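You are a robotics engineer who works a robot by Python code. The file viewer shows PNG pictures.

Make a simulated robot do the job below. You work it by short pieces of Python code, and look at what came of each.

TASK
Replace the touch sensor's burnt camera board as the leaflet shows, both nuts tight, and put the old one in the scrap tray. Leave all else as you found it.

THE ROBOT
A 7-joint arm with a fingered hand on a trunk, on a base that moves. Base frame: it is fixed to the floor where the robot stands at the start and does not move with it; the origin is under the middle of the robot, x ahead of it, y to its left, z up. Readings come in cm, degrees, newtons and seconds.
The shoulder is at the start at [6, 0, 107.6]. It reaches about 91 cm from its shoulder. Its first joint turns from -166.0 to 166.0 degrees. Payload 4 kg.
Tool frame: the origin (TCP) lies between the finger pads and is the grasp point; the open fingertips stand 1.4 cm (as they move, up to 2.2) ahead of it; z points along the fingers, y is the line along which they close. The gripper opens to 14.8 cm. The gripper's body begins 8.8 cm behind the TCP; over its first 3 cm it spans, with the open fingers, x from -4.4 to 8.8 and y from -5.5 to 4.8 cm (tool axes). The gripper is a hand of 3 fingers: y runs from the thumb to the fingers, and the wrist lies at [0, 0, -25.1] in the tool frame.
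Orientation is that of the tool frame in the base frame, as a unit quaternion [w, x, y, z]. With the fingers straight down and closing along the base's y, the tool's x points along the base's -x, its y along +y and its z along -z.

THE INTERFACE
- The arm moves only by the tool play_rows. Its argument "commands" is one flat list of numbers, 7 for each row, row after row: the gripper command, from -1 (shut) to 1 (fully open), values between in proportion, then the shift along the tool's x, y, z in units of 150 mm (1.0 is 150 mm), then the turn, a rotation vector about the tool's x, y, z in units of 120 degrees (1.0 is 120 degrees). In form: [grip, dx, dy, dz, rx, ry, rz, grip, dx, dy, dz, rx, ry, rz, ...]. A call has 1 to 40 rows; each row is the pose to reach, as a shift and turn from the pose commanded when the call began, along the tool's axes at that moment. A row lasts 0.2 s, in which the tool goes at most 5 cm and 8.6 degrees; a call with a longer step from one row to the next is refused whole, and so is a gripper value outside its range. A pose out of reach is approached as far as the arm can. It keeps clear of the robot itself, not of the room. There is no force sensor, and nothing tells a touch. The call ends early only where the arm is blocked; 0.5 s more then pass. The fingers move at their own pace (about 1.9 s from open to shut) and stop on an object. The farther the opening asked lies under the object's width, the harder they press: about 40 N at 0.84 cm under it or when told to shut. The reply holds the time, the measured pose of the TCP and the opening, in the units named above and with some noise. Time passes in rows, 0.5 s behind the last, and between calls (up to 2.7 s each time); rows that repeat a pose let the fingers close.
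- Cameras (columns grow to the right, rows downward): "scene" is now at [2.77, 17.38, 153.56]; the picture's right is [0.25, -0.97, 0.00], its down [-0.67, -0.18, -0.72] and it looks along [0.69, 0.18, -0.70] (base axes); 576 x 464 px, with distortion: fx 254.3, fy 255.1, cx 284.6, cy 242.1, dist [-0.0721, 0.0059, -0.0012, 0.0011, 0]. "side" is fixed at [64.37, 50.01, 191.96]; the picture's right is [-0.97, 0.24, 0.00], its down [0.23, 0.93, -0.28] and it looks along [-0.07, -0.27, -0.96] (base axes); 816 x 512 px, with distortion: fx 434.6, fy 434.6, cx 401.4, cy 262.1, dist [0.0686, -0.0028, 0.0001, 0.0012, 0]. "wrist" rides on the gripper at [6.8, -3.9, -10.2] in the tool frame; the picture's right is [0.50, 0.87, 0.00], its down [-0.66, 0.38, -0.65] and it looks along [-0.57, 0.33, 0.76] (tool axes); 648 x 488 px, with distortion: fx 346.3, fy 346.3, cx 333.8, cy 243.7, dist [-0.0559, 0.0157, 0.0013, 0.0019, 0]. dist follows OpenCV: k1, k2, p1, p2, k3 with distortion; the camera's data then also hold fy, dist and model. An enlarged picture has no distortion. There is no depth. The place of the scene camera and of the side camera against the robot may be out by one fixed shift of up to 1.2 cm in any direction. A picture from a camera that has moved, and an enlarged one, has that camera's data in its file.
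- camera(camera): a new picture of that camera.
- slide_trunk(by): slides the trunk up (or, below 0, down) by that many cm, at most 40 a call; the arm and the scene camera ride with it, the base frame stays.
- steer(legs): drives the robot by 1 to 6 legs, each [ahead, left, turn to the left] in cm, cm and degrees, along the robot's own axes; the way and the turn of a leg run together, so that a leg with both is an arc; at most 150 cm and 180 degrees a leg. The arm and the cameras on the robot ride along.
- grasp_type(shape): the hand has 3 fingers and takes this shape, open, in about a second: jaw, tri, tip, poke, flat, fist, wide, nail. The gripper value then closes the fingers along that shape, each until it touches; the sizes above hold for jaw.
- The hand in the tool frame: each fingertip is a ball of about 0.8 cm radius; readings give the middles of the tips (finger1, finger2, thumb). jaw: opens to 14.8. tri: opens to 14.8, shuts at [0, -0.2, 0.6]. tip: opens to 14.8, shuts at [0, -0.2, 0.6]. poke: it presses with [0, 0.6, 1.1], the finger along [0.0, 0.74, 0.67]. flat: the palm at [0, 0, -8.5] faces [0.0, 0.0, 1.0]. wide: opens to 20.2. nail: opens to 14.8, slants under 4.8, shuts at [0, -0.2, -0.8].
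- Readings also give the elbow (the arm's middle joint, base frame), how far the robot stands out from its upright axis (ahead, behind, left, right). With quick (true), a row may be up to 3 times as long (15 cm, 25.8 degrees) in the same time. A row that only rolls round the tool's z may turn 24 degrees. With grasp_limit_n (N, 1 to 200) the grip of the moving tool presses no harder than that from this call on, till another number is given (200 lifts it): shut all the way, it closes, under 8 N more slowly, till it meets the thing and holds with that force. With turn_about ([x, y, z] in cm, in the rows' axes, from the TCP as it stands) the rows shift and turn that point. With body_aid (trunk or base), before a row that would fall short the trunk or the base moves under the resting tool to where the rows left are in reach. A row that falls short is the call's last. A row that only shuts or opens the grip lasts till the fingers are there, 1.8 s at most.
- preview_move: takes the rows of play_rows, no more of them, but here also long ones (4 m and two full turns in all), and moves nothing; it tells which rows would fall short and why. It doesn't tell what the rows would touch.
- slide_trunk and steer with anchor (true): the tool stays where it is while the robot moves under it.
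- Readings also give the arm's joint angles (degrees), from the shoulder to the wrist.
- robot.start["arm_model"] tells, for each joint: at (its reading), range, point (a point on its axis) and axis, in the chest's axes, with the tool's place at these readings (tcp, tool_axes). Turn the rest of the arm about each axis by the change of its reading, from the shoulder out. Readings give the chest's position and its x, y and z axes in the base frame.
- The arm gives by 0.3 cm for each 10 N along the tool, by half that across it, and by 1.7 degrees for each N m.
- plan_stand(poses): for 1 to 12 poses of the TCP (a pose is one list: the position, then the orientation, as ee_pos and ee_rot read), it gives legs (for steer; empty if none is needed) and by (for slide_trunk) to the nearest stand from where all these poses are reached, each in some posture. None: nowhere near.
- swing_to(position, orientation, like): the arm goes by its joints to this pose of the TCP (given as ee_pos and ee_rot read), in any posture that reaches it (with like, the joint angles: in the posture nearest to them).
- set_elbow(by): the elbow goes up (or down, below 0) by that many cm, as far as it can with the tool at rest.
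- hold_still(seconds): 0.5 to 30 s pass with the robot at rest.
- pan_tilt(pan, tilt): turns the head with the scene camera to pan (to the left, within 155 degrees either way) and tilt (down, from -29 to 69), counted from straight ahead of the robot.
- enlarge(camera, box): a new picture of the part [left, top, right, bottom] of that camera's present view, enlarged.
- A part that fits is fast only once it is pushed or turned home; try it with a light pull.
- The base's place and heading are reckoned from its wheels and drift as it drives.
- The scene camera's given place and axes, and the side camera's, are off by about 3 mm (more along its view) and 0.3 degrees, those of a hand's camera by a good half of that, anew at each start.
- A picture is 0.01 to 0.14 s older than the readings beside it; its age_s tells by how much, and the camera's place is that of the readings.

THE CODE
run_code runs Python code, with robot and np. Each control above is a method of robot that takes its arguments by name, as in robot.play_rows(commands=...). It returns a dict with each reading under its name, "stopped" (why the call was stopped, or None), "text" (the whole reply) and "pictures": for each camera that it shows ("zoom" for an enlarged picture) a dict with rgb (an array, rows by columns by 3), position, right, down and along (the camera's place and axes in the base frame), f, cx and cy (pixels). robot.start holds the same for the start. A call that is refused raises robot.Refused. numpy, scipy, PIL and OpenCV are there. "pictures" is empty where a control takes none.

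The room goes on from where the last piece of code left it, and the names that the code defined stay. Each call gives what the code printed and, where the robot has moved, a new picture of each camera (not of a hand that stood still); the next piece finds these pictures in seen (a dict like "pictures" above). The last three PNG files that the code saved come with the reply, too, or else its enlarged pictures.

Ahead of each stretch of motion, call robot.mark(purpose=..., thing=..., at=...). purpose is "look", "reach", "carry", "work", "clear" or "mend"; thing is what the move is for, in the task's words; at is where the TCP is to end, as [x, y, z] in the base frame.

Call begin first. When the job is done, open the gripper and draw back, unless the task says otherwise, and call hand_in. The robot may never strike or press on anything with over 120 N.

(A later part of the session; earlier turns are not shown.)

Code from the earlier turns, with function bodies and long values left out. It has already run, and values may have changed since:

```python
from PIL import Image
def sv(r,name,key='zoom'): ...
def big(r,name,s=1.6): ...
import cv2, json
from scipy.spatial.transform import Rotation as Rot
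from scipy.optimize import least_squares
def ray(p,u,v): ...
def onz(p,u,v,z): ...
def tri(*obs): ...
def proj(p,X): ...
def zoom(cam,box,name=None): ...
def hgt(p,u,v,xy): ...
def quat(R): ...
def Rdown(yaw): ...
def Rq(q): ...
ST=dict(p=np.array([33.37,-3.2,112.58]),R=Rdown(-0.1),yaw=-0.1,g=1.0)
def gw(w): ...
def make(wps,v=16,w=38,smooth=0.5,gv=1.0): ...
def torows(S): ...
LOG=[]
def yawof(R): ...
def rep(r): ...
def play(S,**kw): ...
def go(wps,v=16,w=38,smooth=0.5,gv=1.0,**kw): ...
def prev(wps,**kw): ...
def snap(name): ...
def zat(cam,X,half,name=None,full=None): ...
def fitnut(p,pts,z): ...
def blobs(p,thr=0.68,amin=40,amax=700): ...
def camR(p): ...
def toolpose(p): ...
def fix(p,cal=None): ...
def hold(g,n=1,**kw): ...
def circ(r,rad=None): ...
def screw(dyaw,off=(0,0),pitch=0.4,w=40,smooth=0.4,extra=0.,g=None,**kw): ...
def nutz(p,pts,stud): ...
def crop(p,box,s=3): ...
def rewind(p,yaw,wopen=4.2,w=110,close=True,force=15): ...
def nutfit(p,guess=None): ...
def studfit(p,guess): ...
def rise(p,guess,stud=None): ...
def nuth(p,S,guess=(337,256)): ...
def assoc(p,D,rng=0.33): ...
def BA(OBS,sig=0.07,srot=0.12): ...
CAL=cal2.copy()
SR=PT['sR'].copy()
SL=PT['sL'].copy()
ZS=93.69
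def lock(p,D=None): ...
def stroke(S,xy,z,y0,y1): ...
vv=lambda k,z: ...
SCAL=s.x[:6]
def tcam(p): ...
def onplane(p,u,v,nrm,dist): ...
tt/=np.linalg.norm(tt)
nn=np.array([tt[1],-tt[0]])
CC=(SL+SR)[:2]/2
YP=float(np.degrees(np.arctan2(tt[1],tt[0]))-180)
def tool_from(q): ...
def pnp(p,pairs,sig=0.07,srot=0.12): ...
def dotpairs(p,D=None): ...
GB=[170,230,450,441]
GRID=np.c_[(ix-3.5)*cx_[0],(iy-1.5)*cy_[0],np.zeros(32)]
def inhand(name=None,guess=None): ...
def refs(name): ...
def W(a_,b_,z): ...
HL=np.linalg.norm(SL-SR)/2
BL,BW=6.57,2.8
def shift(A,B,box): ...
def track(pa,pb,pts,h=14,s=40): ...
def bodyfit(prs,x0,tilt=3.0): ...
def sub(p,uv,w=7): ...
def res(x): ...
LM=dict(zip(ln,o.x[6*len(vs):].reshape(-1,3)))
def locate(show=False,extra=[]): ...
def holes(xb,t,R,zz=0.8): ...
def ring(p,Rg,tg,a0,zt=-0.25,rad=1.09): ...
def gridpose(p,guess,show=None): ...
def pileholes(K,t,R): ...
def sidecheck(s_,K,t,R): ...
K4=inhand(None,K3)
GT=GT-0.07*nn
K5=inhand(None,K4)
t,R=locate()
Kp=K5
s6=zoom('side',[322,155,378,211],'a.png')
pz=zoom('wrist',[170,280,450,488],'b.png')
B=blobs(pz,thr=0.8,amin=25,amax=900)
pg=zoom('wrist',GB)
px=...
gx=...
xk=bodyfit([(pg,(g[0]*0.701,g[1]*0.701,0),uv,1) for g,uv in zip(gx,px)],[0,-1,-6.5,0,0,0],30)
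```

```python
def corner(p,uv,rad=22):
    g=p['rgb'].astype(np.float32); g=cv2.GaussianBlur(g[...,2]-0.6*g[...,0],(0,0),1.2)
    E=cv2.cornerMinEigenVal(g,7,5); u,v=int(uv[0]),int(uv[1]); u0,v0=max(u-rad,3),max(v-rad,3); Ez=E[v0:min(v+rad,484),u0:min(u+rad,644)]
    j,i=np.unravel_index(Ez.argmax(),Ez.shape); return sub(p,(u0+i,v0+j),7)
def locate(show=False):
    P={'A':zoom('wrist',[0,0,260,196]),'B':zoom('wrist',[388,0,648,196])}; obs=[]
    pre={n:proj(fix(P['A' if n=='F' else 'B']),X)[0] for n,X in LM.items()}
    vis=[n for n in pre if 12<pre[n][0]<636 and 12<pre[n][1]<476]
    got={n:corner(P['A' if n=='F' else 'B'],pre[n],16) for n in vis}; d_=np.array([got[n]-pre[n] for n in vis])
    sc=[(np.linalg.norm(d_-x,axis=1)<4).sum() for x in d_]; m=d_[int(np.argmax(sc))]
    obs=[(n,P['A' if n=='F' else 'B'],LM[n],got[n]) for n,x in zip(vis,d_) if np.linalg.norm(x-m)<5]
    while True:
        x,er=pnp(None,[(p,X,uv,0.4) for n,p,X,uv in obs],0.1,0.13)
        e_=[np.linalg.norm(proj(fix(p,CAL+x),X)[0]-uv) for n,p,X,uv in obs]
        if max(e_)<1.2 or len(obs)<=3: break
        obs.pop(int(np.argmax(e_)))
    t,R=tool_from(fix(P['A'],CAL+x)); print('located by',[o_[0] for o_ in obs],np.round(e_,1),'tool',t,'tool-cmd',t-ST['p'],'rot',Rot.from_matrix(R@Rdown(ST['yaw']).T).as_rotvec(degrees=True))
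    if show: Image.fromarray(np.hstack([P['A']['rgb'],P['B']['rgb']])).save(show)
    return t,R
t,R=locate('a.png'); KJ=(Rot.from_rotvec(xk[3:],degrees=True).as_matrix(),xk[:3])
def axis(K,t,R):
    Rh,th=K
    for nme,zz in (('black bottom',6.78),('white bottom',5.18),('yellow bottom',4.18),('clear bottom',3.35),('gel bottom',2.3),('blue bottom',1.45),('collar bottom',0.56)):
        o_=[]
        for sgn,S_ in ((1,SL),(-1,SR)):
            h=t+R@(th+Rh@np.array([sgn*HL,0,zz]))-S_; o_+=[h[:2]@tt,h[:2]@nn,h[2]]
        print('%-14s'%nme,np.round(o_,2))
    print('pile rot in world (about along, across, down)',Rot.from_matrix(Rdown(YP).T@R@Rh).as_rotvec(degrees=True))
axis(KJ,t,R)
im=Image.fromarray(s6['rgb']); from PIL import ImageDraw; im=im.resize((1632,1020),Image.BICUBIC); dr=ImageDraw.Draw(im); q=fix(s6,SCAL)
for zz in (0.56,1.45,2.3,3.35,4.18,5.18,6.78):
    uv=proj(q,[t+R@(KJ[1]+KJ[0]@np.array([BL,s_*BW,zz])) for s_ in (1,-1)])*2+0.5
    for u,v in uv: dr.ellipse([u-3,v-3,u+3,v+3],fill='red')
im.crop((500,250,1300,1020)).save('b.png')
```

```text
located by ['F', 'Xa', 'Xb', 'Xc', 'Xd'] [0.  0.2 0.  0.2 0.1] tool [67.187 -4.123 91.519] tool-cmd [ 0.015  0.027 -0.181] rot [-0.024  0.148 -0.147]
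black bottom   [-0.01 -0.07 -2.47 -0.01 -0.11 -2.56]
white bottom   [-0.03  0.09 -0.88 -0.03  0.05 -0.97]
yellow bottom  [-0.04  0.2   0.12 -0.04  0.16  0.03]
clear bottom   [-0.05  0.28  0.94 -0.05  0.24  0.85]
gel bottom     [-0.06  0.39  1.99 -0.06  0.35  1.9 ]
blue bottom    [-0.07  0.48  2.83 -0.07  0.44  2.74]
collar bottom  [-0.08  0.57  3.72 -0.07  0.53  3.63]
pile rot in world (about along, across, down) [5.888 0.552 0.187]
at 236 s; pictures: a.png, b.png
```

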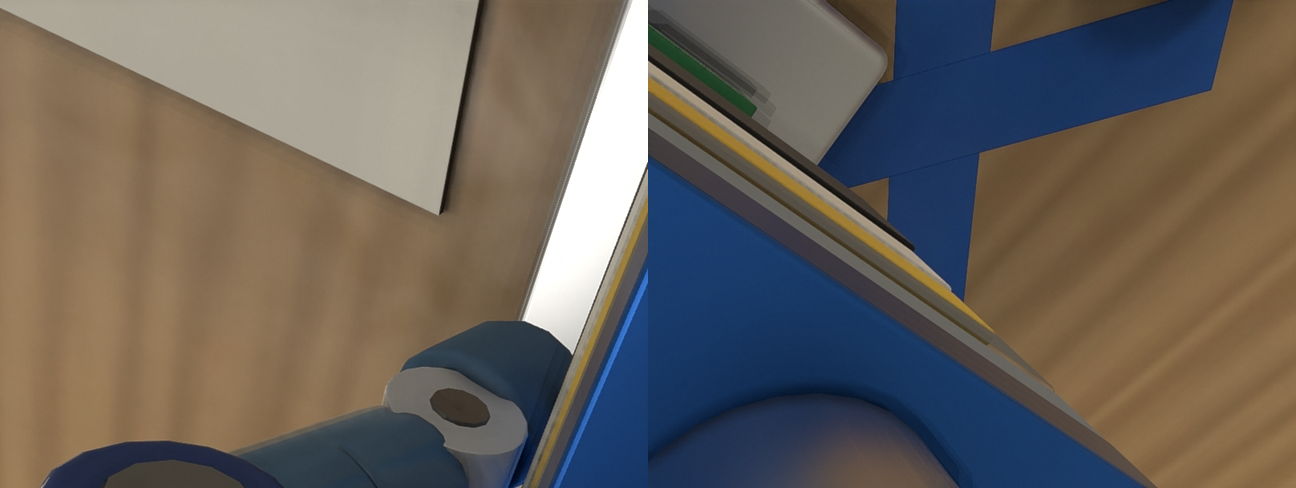

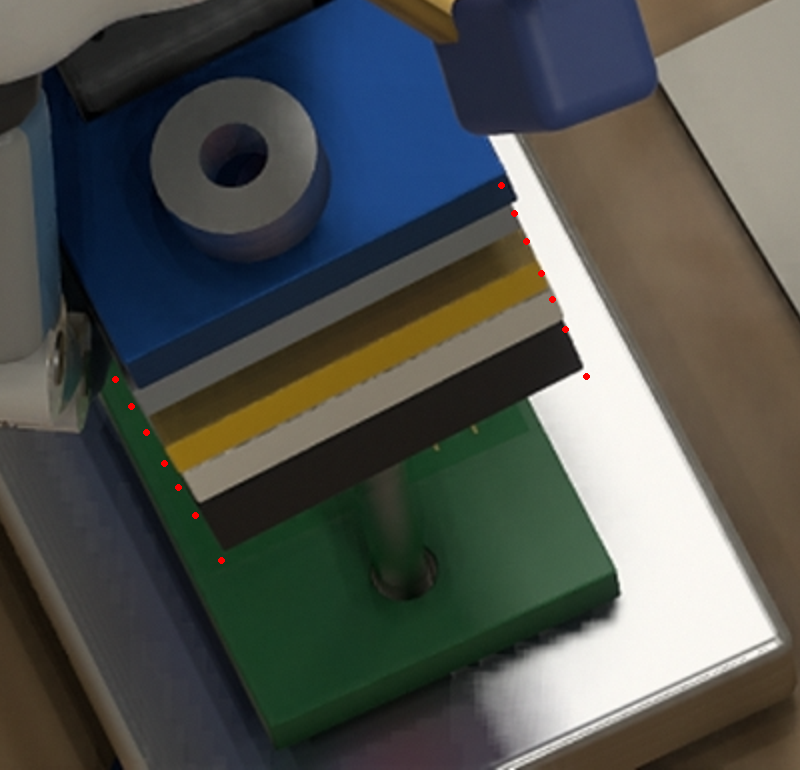

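```python
def playposes(Ps,g=None,**kw):
    g=ST['g'] if g is None else g; rows=[]
    for p_,R_ in Ps: rows+=[float(g),*map(float,ST['R'].T@(p_-ST['p'])/15),*map(float,Rot.from_matrix(ST['R'].T@R_).as_rotvec(degrees=True)/120)]
    r=robot.play_rows(commands=rows,**kw); ST.update(p=np.array(Ps[-1][0]),R=Ps[-1][1].copy(),g=g)
    LOG.append((dict(ST),{k:v for k,v in r.items() if k!='pictures'})); rep(r)
    if r['stopped']: print(r['text']); raise RuntimeError('stopped')
    return r
def pivotmove(rv,pivot,shift=(0,0,0),n=4,**kw):
    """turn by rv (deg about along, across, down) round a world point, and shift (along, across, up)"""
    A=Rdown(YP); sh=np.r_[shift[0]*tt+shift[1]*nn,shift[2]]; Ps=[]
    for i in range(1,n+1):
        s=i/n; s=0.5*s+0.5*(3*s*s-2*s**3); Q=Rot.from_rotvec(A@np.array(rv,float)*s,degrees=True).as_matrix()
        Ps.append((pivot+Q@(ST['p']-pivot)+sh*s,Q@ST['R']))
    return playposes(Ps,**kw)
def dots(p):
    g=cv2.GaussianBlur(p['rgb'].astype(np.float32).mean(2),(0,0),0.8); bg=cv2.morphologyEx(g,cv2.MORPH_CLOSE,np.ones((25,35),np.uint8))
    m=((g<0.75*bg)&(bg>20)).astype(np.uint8); n,l,s,cen=cv2.connectedComponentsWithStats(m)
    return np.array([cen[i] for i in range(1,n) if 20<s[i,4]<900 and s[i,4]>0.6*s[i,2]*s[i,3] and 0.7<s[i,2]/s[i,3]<4.5])
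GB2=[160,235,470,468]
def inhand(name=None,guess=None):
    pz=zoom('wrist',GB2,name); p=tcam(pz); B=dots(pz); R0,t0=guess
    f=lambda x,G: (Rot.from_rotvec(x[3:],degrees=True).apply(G)+x[:3])@R0.T+t0
    cand=[]
    for dx in np.arange(-0.3,0.31,0.1):
        for dy in np.arange(-0.6,0.61,0.06):
            for dz in np.arange(-0.7,0.71,0.07):
                X=(GRID+[dx,dy,dz])@R0.T+t0; dd=np.linalg.norm(B[:,None]-proj(p,X)[None],axis=2); cand.append((np.exp(-(dd.min(1)/5)**2).sum(),dx,dy,dz))
    cand.sort(reverse=True); best=None
    for c_ in cand[:60:3]:
        x=np.array([*c_[1:],0,0,0.])+1e-2
        try:
            for tol in (9,6,3,2):
                dd=np.linalg.norm(B[:,None]-proj(p,f(x,GRID))[None],axis=2); ok=dd.min(1)<tol; i=dd.argmin(1)[ok]
                o=least_squares(lambda x:(proj(p,f(x,GRID[i]))-B[ok]).ravel(),x,method='lm'); x=o.x
        except ValueError: continue
        k=(int(ok.sum()),-np.sqrt(np.mean(o.fun**2)))
        if best is None or k>best[0]: best=(k,x)
    x=best[1]; R=R0@Rot.from_rotvec(x[3:],degrees=True).as_matrix(); t=t0+R0@x[:3]
    print('pile in tool',t,'rot',Rot.from_matrix(R).as_rotvec(degrees=True),'dots',best[0][0],'of',len(B),round(-best[0][1],2)); return R,t
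KJ=inhand(None,KJ)
robot.mark(purpose='mend',thing='pile of plates: level it on the studs',at=[*map(float,ST['p'][:2]),91.9])
r=pivotmove((-3.0,-0.3,0),np.r_[CC,92.1],(0,0,0.15),n=4)
K=inhand('b.png',KJ); t,R=locate(); axis(K,t,R); s6=zoom('side',[322,155,378,211],'a.png')
```

```text
pile in tool [-0.114 -1.009 -6.403] rot [ 5.812  0.545 -0.004] dots 32 of 32 0.07
t 237.1 pos [67.18, -4.22, 91.92] err [-0.011 -0.072 -0.013] yaw -77.2 roterr [ 0.21  0.04 -0.21] w 6.21 j [17.5, 57.2, 2.4, 62.9, -0.7, 57.4, -28.8] elb [37.12, 3.59, 130.16] chestz 114.84  
   tips [[1.98, 1.61, 0.31], [-1.73, 1.56, 0.3], [-0.03, -4.76, 0.57]]
pile in tool [-0.217 -1.07  -6.363] rot [ 6.244  1.497 -0.083] dots 32 of 35 0.08
located by ['F', 'Xa', 'Xb', 'Xc', 'Xd'] [0.  0.2 0.1 0.1 0. ] tool [67.36  -4.098 91.94 ] tool-cmd [0.169 0.05  0.007] rot [ 0.582 -2.914 -0.122]
black bottom   [-0.03 -0.01 -2.1  -0.02 -0.02 -2.35]
white bottom   [-0.07  0.08 -0.5  -0.06  0.08 -0.75]
yellow bottom  [-0.09  0.14  0.5  -0.09  0.13  0.24]
clear bottom   [-0.11  0.19  1.33 -0.11  0.18  1.07]
gel bottom     [-0.14  0.25  2.37 -0.13  0.24  2.12]
blue bottom    [-0.16  0.3   3.22 -0.16  0.29  2.97]
collar bottom  [-0.18  0.35  4.11 -0.18  0.34  3.86]
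pile rot in world (about along, across, down) [3.272 1.422 0.004]
at 237 s; pictures: scene, wrist, side, b.png, a.png
```

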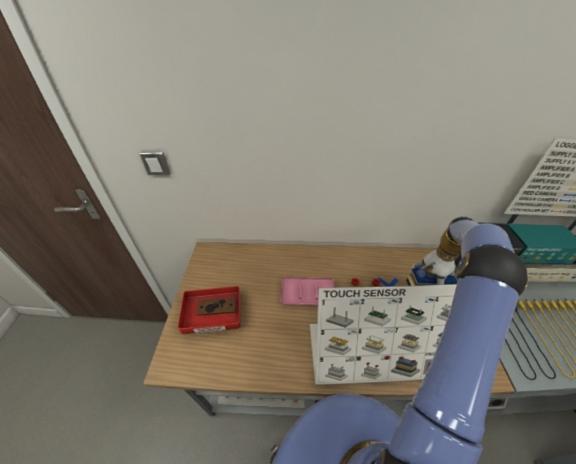

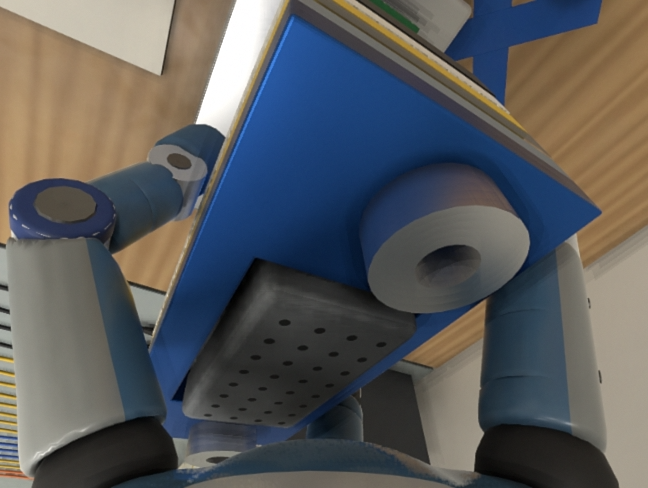

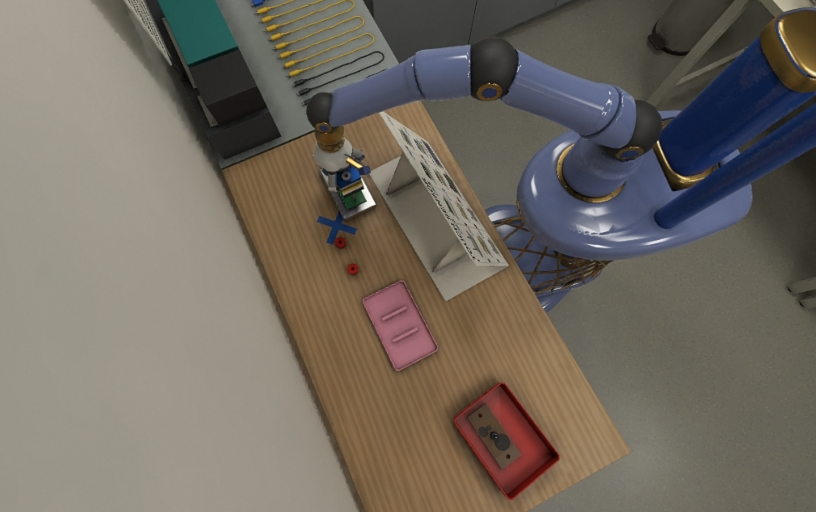

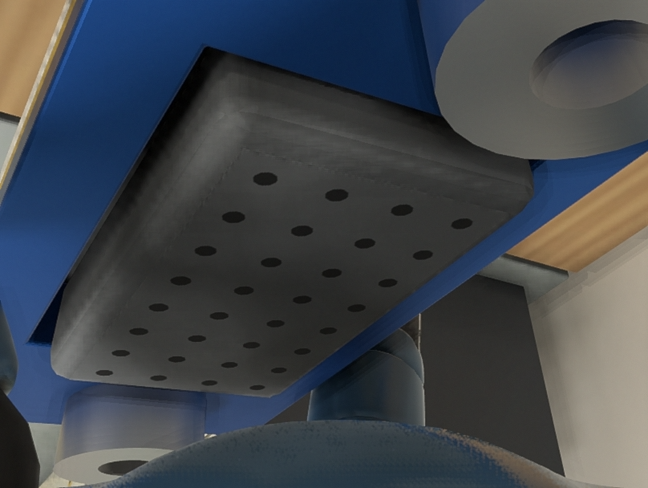

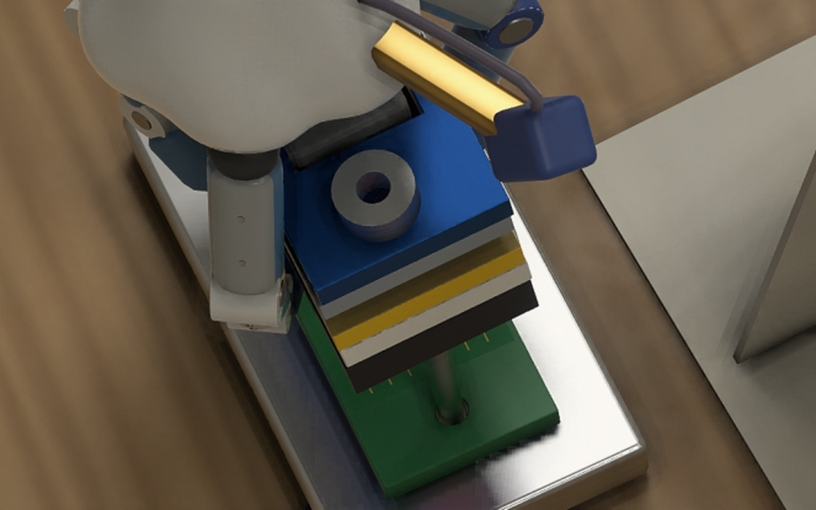

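```python
r=pivotmove((-3.5,-1.1,0),np.r_[CC,92.2],(0.03,-0.03,0.0),n=4)
K=inhand('b.png',K); t,R=locate(); axis(K,t,R); s6=zoom('side',[322,155,378,211])
Image.fromarray(crop(s6,(280,130,580,430),3)).save('a.png')
```

```text
t 238.4 pos [67.24, -4.13, 92.12] err [ 0.071 -0.004  0.089] yaw -77.2 roterr [ 0.1   0.06 -0.05] w 6.16 j [18.1, 54.0, 2.9, 69.2, -0.4, 50.5, -29.4] elb [36.28, 3.77, 131.74] chestz 114.84  
   tips [[2.16, 1.65, 0.29], [-1.65, 1.64, 0.41], [-0.03, -4.76, 0.57]]
pile in tool [-0.221 -1.004 -6.334] rot [ 6.803  1.405 -0.16 ] dots 32 of 35 0.07
located by ['Xb', 'Xc', 'Xd'] [0.1 0.2 0.1] tool [67.324 -4.069 92.132] tool-cmd [0.155 0.057 0.1  ] rot [ 0.088 -6.633 -0.018]
black bottom   [-0.02 -0.02 -2.16 -0.02  0.01 -2.16]
white bottom   [-0.02 -0.01 -0.56 -0.02  0.02 -0.56]
yellow bottom  [-0.02 -0.    0.44 -0.02  0.02  0.44]
clear bottom   [-0.02  0.    1.27 -0.02  0.03  1.27]
gel bottom     [-0.02  0.01  2.32 -0.02  0.03  2.32]
blue bottom    [-0.02  0.01  3.17 -0.02  0.04  3.17]
collar bottom  [-0.02  0.02  4.06 -0.02  0.04  4.06]
pile rot in world (about along, across, down) [ 0.316  0.012 -0.139]
at 238 s; pictures: scene, wrist, side, b.png, a.png
```

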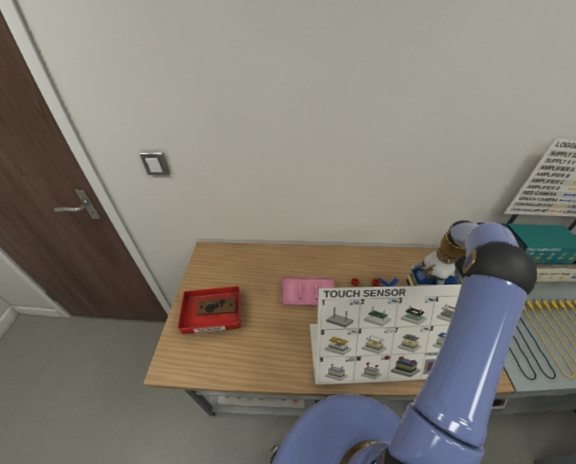

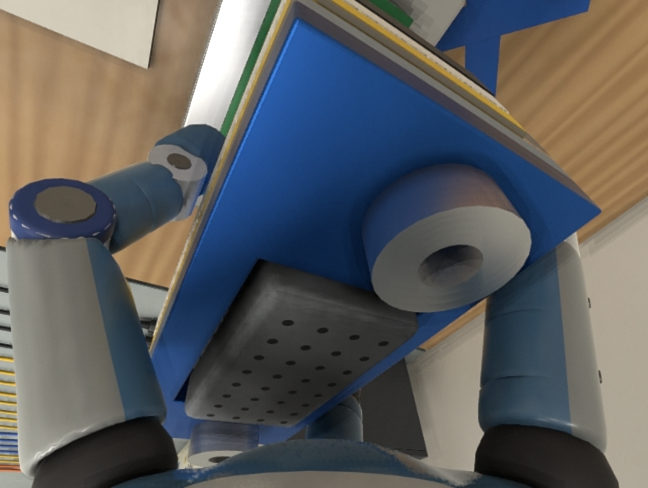

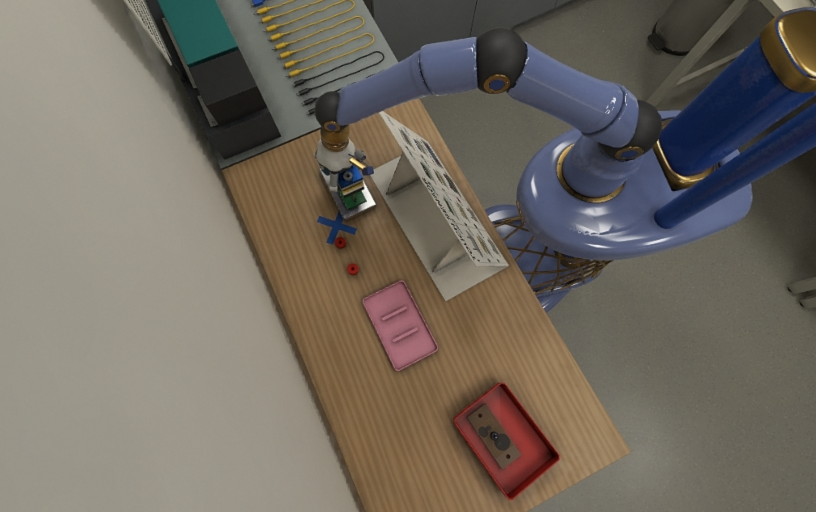

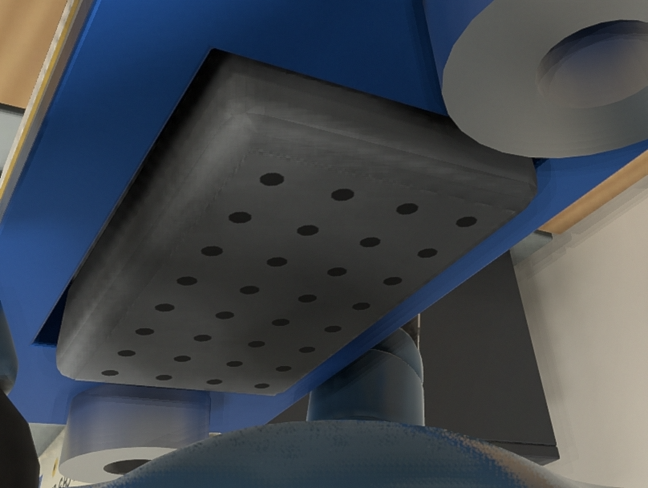

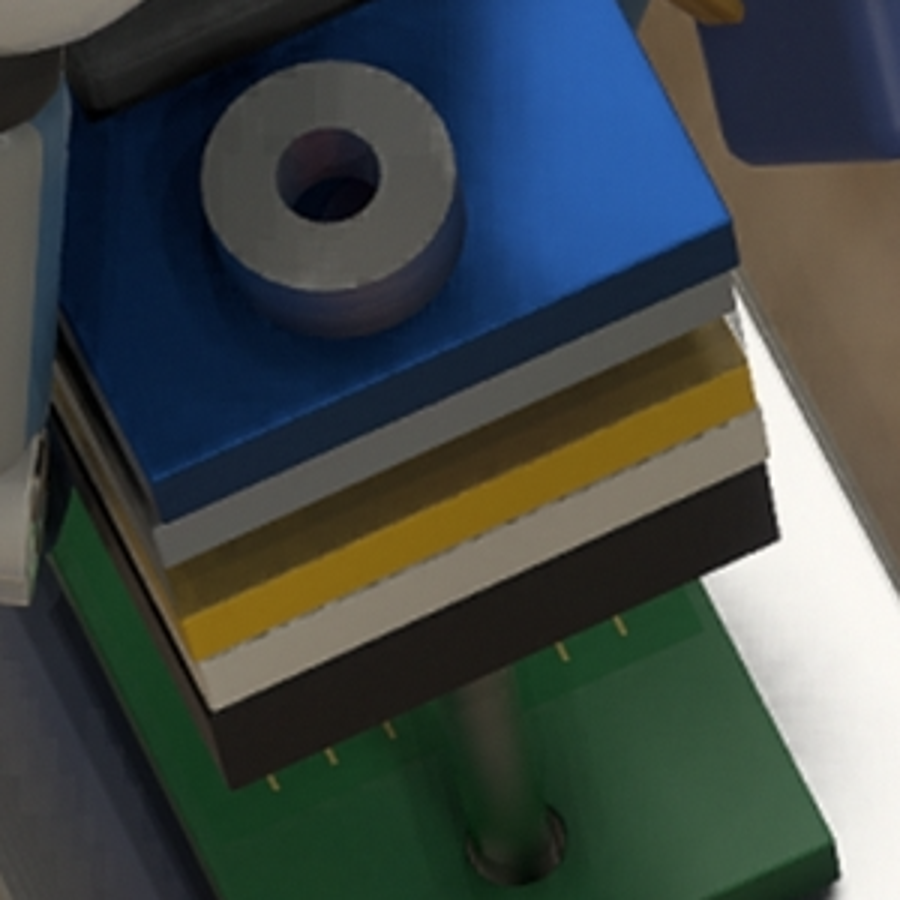

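```python
def state(K,t,R):
    Rh,th=K; rv=Rot.from_matrix(Rdown(YP).T@R@Rh).as_rotvec(degrees=True); h=t+R@(th+Rh@np.array([0,0,6.78])); depth=ZS-h[2]
    m=t+R@(th+Rh@np.array([0,0,6.78-min(depth,6.78)/2])); off=(m[:2]-CC)@np.c_[tt,nn]
    print('   depth %.2f offset'%depth,off.round(2),'lean',rv.round(2)); return depth,off,rv,m
def stepdown(dz,n,K):
    t,R=CUR; depth,off,rv,m=state(K,t,R)
    r=pivotmove((-0.8*rv[0],-0.8*rv[1],0),m,(-0.4*np.clip(off[0],-.15,.15),-0.4*np.clip(off[1],-.15,.15),-dz),n=n)
    K2=inhand('b.png',K); CUR[:]=locate(); d2=state(K2,*CUR)[0]
    ok=abs(K2[1][2]-K[1][2])<0.15 and np.degrees(Rot.from_matrix(K2[0]@K[0].T).magnitude())<1.3
    return K2,ok
CUR=[t,R]
robot.mark(purpose='carry',thing='pile of plates with the collars: down the studs onto the new board',at=[*map(float,ST['p'][:2]),85.9])
for dz in (0.85,0.9):
    K,ok=stepdown(dz,3,K)
    if not ok: print('MOVED IN THE GRIP'); break
s6=zoom('side',[322,155,378,211],'a.png')
```

```text
depth 2.15 offset [-0.02  0.  ] lean [ 0.32  0.01 -0.14]
t 239.4 pos [67.24, -4.15, 91.12] err [ 0.07  -0.032 -0.068] yaw -77.2 roterr [ 0.12  0.4  -0.05] w 6.16 j [18.1, 54.8, 2.9, 69.4, -0.4, 49.6, -29.4] elb [36.3, 3.58, 131.18] chestz 114.84  
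   tips [[2.08, 1.65, 0.36], [-1.74, 1.59, 0.31], [-0.03, -4.76, 0.57]]
pile in tool [-0.215 -0.981 -6.329] rot [ 7.011  1.378 -0.109] dots 32 of 35 0.08
located by ['Xb', 'Xc', 'Xd'] [0.1 0.1 0.1] tool [67.266 -4.089 91.224] tool-cmd [0.096 0.029 0.036] rot [ 0.093 -6.622 -0.056]
   depth 3.06 offset [-0.02 -0.05] lean [ 0.53 -0.   -0.05]
   depth 3.06 offset [-0.02 -0.05] lean [ 0.53 -0.   -0.05]
t 240.3 pos [67.26, -4.24, 90.4] err [ 0.064 -0.136  0.099] yaw -77.2 roterr [ 0.17  0.26 -0.04] w 6.16 j [18.5, 55.3, 3.1, 70.1, -0.2, 47.9, -29.8] elb [36.98, 3.26, 130.98] chestz 114.84  
   tips [[2.08, 1.65, 0.36], [-1.75, 1.63, 0.27], [-0.03, -4.76, 0.57]]
pile in tool [-0.189 -0.972 -6.327] rot [ 7.21   1.263 -0.024] dots 32 of 34 0.08
located by ['Xa', 'Xb', 'Xc', 'Xd'] [0.3 0.1 0.2 0.1] tool [67.267 -4.105 90.334] tool-cmd [ 0.071 -0.001  0.034] rot [ 0.325 -7.129 -0.03 ]
   depth 3.97 offset [-0.02 -0.07] lean [ 0.19 -0.    0.01]
at 240 s; pictures: scene, wrist, side, b.png, a.png
```

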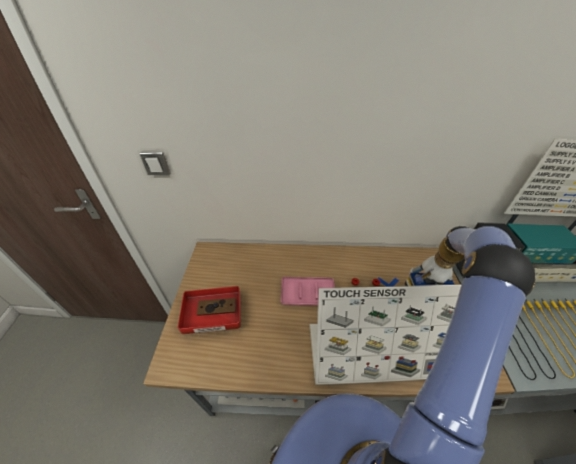

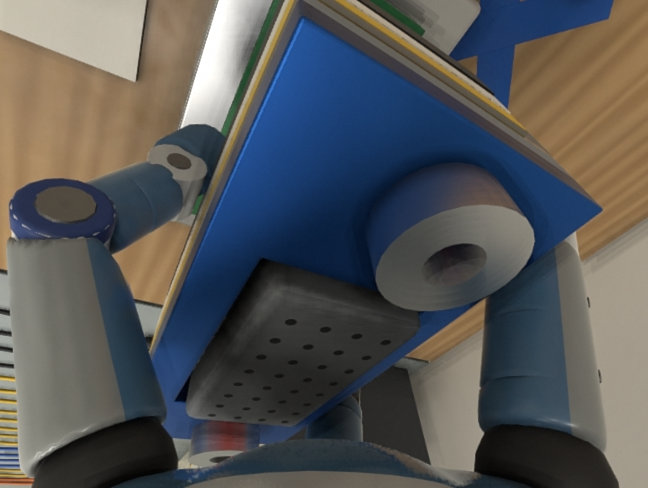

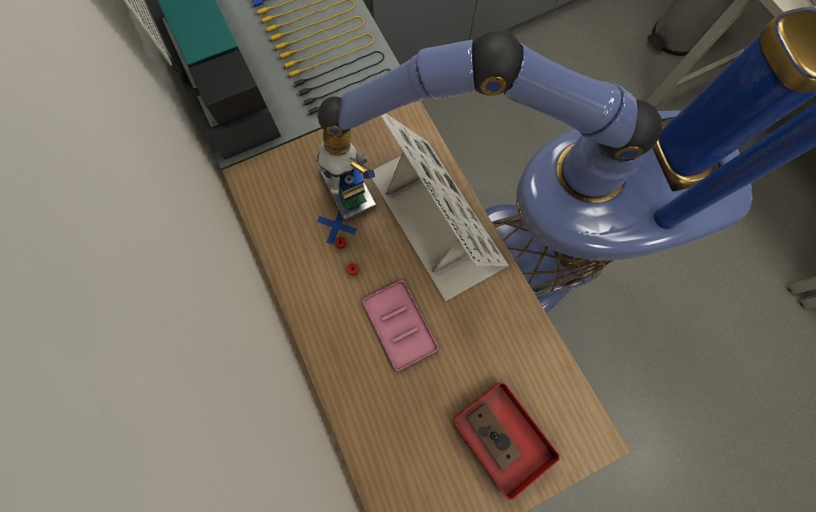

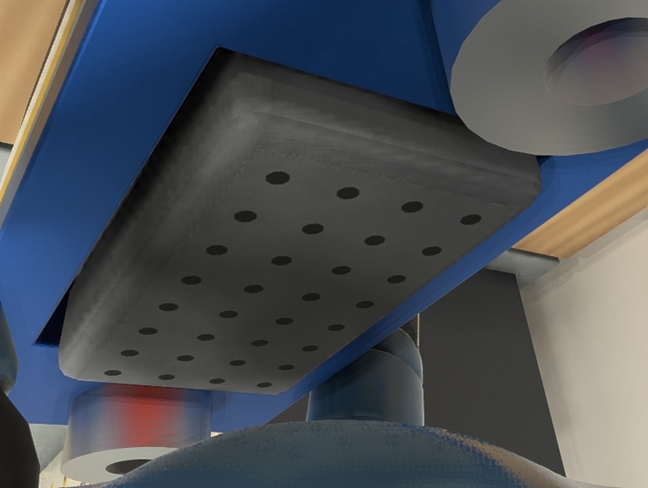

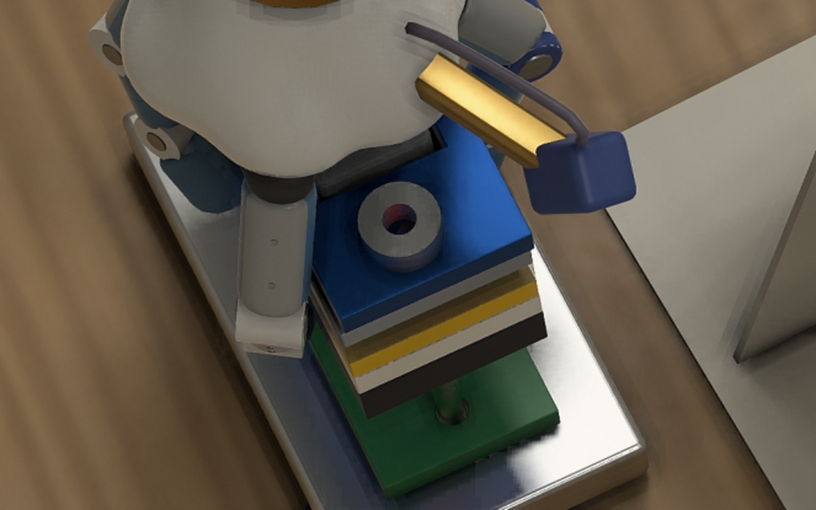

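```python
def stepdown(dz,n,K,tgt=(0.0,0.03)):
    t,R=CUR; depth,off,rv,m=state(K,t,R); off=off-tgt
    r=pivotmove((-0.7*rv[0],-0.7*rv[1],0),m,(-0.5*np.clip(off[0],-.15,.15),-0.5*np.clip(off[1],-.15,.15),-dz),n=n)
    K2=inhand('b.png',K); CUR[:]=locate(); d2=state(K2,*CUR)[0]
    ok=abs(K2[1][2]-K[1][2])<0.15 and np.degrees(Rot.from_matrix(K2[0]@K[0].T).magnitude())<1.3
    return K2,ok
for dz in (1.05,0.95):
    K,ok=stepdown(dz,3,K)
    if not ok: print('MOVED IN THE GRIP'); break
s6=zoom('side',[322,155,378,211],'a.png'); cA=zoom('wrist',[345,150,565,320],'c.png')
```

```text
depth 3.97 offset [-0.02 -0.07] lean [ 0.19 -0.    0.01]
t 241.2 pos [67.28, -4.18, 89.38] err [ 0.033 -0.1    0.126] yaw -77.2 roterr [ 0.14  0.39 -0.04] w 6.16 j [18.4, 56.4, 3.1, 69.8, -0.2, 47.1, -29.8] elb [36.87, 3.43, 130.21] chestz 114.84  
   tips [[2.04, 1.49, 0.39], [-1.63, 1.51, 0.36], [0.05, -4.96, 0.64]]
pile in tool [-0.138 -0.984 -6.325] rot [ 7.228  0.903 -0.169] dots 32 of 34 0.08
located by ['F', 'Xa', 'Xb', 'Xc', 'Xd'] [0.  0.2 0.1 0.2 0. ] tool [67.375 -4.133 89.379] tool-cmd [ 0.128 -0.053  0.125] rot [ 0.349 -7.122 -0.05 ]
   depth 4.93 offset [-0.05  0.02] lean [ 0.21 -0.34 -0.1 ]
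   depth 4.93 offset [-0.05  0.02] lean [ 0.21 -0.34 -0.1 ]
t 242.1 pos [67.46, -4.12, 88.37] err [ 0.209 -0.076  0.061] yaw -77.2 roterr [-0.04 -0.33  0.05] w 6.16 j [18.6, 57.1, 3.3, 70.5, -0.1, 45.2, -30.0] elb [37.14, 3.12, 130.26] chestz 114.84  
   tips [[2.04, 1.49, 0.39], [-1.78, 1.61, 0.35], [0.05, -4.96, 0.64]]
pile in tool [-0.123 -0.948 -6.332] rot [ 7.465  0.683 -0.142] dots 32 of 34 0.09
located by ['Xa', 'Xb', 'Xc', 'Xd'] [0.1 0.1 0.1 0.1] tool [67.398 -4.085 88.438] tool-cmd [ 0.146 -0.041  0.129] rot [ 0.387 -7.68  -0.097]
   depth 5.88 offset [-0.    0.05] lean [-0.11 -0.64 -0.  ]
at 242 s; pictures: scene, wrist, side, b.png, a.png, c.png
```

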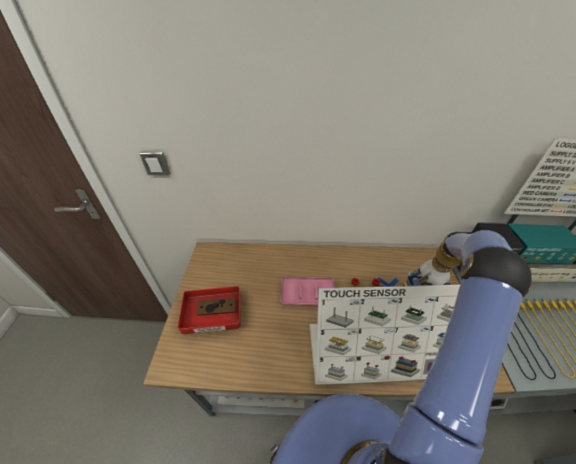

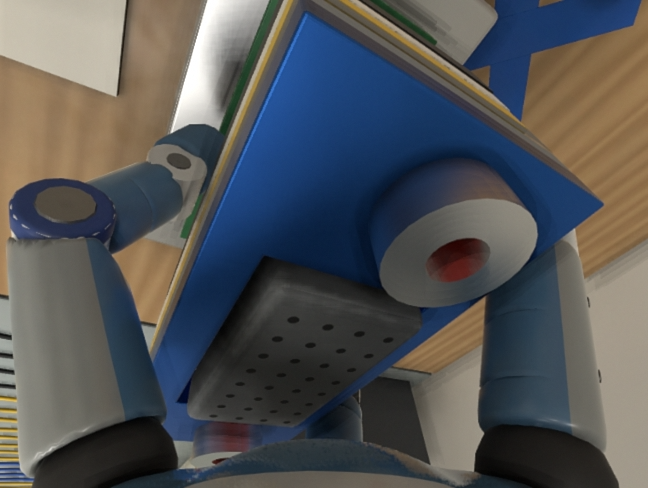

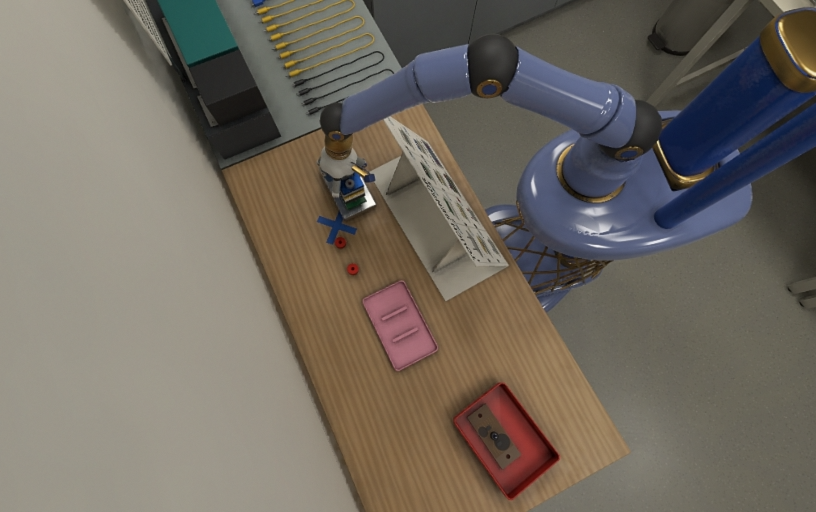

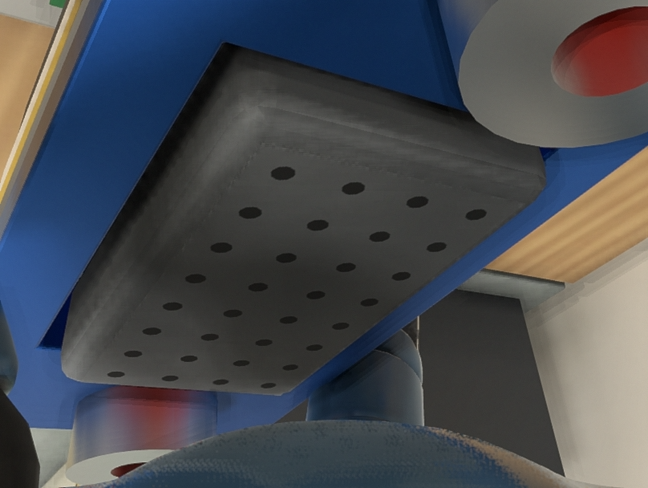

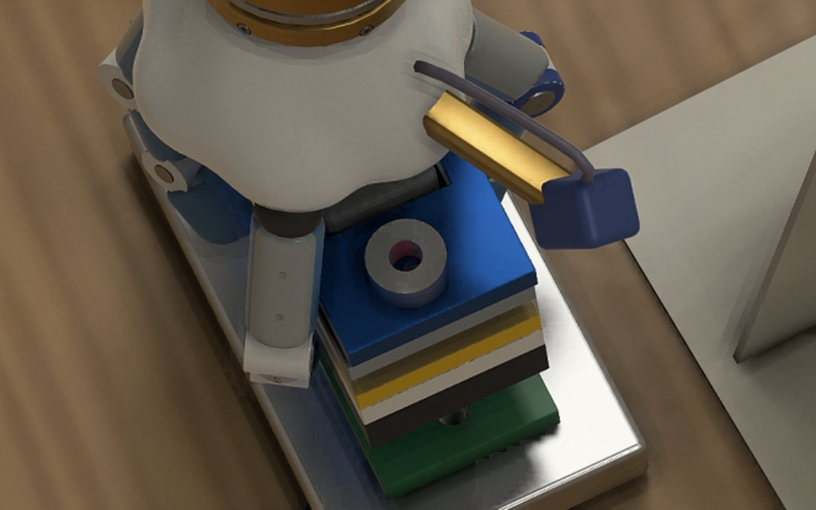

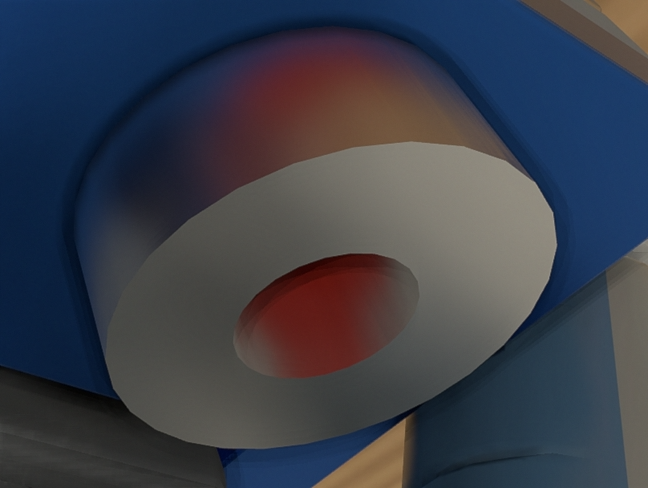

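```python
print(ST)
print(K if not isinstance(K,dict) else {k:(v if np.size(v)<12 else '...') for k,v in K.items()})
z=zoom('wrist',[345,150,565,320],'a.png')
z=zoom('side',[322,155,378,211],'b.png')
import inspect
```

```text
{'p': array([67.251, -4.044, 88.309]), 'R': array([[-0.22 ,  0.967,  0.131],
       [ 0.975,  0.221,  0.009],
       [-0.02 ,  0.13 , -0.991]]), 'yaw': -77.18962271110988, 'g': -1.0}
(array([[ 1.   ,  0.003,  0.012],
       [-0.002,  0.992, -0.13 ],
       [-0.012,  0.13 ,  0.991]]), array([-0.123, -0.948, -6.332]))
at 242 s; pictures: a.png, b.png
```

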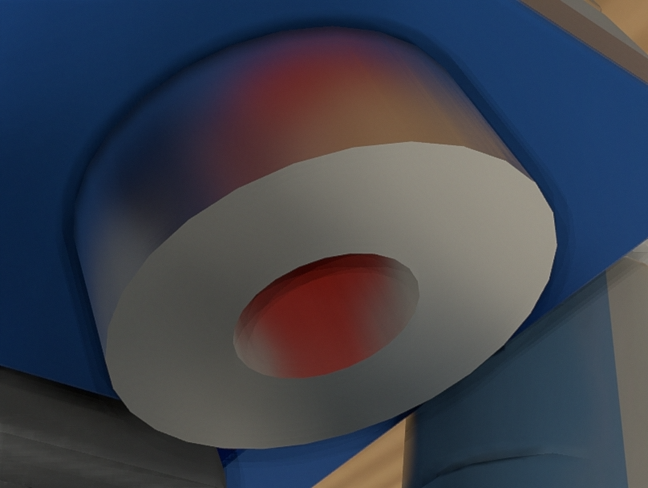

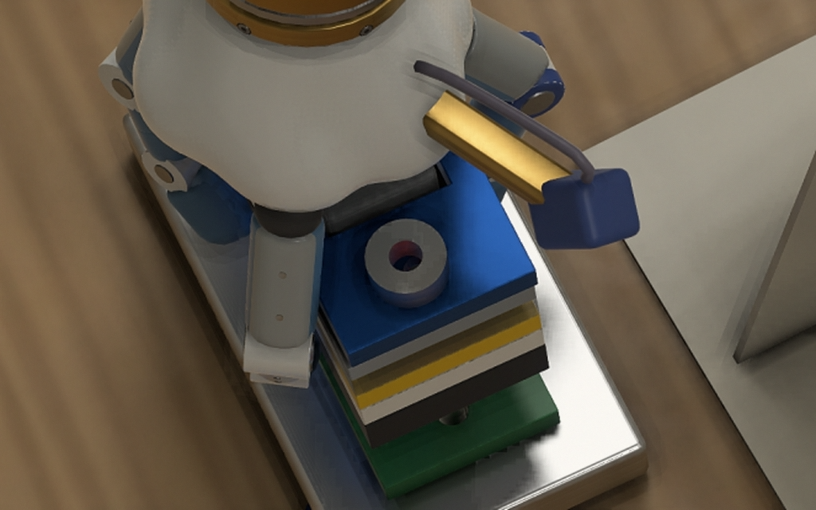

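```python
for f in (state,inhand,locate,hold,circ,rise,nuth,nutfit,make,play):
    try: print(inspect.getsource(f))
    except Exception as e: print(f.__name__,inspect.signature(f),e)
robot.mark(purpose='carry',thing='pile of plates and collars',at=[67.25,-4.05,86.0])
K,ok=stepdown(0.8,3,K); print(ok)
z=zoom('wrist',[345,150,565,320],'a.png')
z=zoom('side',[322,155,378,211],'c.png')
```

```text
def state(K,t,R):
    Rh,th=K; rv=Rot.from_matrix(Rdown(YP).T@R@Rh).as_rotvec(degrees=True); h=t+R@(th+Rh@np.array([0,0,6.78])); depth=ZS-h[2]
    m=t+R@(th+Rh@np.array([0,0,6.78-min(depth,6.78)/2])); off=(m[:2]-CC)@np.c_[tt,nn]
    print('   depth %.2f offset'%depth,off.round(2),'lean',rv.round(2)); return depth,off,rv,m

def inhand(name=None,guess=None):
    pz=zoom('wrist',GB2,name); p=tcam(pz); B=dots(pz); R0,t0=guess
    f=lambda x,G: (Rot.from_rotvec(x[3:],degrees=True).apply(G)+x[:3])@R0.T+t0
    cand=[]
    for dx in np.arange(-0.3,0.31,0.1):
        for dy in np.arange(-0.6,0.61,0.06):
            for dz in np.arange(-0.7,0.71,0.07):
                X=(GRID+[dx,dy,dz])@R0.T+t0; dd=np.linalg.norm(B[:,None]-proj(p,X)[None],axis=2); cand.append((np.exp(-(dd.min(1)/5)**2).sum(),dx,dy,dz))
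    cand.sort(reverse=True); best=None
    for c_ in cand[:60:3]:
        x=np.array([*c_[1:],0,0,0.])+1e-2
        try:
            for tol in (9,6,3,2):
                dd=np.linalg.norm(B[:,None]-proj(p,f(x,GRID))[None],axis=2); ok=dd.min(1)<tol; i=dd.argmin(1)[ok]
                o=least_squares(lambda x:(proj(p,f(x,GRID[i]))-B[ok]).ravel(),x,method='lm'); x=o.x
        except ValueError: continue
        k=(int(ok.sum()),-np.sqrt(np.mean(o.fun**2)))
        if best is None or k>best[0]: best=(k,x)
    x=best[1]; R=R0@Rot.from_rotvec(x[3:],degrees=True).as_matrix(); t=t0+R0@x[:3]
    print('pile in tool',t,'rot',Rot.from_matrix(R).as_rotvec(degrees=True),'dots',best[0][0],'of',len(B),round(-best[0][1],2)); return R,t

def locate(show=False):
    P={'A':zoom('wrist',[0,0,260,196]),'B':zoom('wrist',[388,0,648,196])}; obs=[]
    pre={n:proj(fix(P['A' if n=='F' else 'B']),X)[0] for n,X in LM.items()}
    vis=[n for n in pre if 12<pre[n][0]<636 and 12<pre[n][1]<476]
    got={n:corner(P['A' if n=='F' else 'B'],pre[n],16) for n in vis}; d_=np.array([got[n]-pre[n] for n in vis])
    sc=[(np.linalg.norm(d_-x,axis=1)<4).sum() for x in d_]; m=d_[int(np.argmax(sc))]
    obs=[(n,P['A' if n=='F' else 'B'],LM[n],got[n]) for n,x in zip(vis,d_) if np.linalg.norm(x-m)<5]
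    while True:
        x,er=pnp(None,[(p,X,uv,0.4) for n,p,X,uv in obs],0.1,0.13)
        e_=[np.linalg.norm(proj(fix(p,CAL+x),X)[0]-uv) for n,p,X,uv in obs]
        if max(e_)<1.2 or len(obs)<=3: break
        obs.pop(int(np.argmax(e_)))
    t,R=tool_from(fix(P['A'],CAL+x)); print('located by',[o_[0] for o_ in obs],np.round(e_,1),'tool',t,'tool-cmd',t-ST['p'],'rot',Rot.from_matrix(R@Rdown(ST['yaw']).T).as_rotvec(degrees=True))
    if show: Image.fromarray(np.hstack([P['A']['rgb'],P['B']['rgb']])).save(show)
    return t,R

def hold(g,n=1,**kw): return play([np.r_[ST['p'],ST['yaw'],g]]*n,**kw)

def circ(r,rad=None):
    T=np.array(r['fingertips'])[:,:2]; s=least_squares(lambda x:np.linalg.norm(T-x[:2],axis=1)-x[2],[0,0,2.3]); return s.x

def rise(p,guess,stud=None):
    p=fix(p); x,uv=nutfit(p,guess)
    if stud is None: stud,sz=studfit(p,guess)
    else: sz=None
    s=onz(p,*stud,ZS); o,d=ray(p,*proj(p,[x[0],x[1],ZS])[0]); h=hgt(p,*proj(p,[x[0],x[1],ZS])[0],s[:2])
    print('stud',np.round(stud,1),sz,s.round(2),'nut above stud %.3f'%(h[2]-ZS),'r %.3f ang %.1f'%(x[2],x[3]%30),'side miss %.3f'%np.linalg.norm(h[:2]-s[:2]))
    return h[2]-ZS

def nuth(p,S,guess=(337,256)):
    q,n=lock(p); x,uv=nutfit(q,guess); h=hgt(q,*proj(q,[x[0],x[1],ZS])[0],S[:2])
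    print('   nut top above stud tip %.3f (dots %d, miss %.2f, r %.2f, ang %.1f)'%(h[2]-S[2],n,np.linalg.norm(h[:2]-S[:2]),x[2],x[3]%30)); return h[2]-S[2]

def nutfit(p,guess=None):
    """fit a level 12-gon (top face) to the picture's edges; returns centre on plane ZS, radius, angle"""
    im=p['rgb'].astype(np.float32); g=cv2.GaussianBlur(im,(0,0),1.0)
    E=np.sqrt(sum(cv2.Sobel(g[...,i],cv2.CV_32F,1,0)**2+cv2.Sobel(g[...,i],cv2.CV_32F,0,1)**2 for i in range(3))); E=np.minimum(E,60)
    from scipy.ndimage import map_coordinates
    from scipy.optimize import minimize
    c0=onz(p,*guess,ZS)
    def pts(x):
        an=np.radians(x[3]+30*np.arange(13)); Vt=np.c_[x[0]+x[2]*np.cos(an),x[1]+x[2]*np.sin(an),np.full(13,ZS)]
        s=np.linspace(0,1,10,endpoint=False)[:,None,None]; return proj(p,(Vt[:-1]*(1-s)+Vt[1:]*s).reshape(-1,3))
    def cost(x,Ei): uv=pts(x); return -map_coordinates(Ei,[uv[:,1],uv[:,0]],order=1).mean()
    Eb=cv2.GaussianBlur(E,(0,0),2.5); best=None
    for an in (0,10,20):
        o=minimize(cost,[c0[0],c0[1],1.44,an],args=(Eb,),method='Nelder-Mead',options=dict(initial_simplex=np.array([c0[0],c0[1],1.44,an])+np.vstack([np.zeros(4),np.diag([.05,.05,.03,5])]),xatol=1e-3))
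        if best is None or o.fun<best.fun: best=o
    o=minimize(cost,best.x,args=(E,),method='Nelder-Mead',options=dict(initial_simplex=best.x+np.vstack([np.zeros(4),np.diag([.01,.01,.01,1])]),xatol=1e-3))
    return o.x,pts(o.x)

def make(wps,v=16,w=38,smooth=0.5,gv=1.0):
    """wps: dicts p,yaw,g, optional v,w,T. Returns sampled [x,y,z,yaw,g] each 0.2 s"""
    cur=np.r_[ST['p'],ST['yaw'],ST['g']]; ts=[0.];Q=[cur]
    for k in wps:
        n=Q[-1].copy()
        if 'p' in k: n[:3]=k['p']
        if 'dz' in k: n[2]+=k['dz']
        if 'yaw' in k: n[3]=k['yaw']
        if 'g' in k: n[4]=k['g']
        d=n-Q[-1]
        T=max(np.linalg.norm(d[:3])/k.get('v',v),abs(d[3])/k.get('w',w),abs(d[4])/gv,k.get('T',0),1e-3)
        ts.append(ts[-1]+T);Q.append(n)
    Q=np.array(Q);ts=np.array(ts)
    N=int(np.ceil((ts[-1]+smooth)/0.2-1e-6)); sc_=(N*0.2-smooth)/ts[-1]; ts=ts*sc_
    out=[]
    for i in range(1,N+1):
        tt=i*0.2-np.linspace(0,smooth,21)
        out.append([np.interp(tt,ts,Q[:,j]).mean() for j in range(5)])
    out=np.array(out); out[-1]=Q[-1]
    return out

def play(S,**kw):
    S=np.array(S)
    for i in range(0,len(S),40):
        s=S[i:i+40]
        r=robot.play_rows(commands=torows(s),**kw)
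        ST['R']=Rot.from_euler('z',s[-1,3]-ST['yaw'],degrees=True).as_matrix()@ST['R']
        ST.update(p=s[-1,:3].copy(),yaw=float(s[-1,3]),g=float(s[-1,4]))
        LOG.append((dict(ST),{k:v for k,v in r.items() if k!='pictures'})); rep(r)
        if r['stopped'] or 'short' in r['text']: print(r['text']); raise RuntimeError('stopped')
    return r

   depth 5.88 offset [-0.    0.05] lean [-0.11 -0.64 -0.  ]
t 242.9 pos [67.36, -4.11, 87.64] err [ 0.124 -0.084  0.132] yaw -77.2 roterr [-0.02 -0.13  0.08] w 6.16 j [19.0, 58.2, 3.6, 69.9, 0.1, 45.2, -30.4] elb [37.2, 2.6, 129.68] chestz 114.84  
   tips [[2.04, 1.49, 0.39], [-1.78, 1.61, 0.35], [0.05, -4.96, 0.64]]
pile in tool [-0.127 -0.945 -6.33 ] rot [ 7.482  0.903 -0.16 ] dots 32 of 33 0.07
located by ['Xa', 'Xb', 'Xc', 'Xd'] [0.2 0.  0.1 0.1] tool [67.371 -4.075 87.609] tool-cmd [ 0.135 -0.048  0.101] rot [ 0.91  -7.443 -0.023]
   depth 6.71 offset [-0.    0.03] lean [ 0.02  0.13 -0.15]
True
at 243 s; pictures: scene, wrist, side, b.png, a.png, c.png
```

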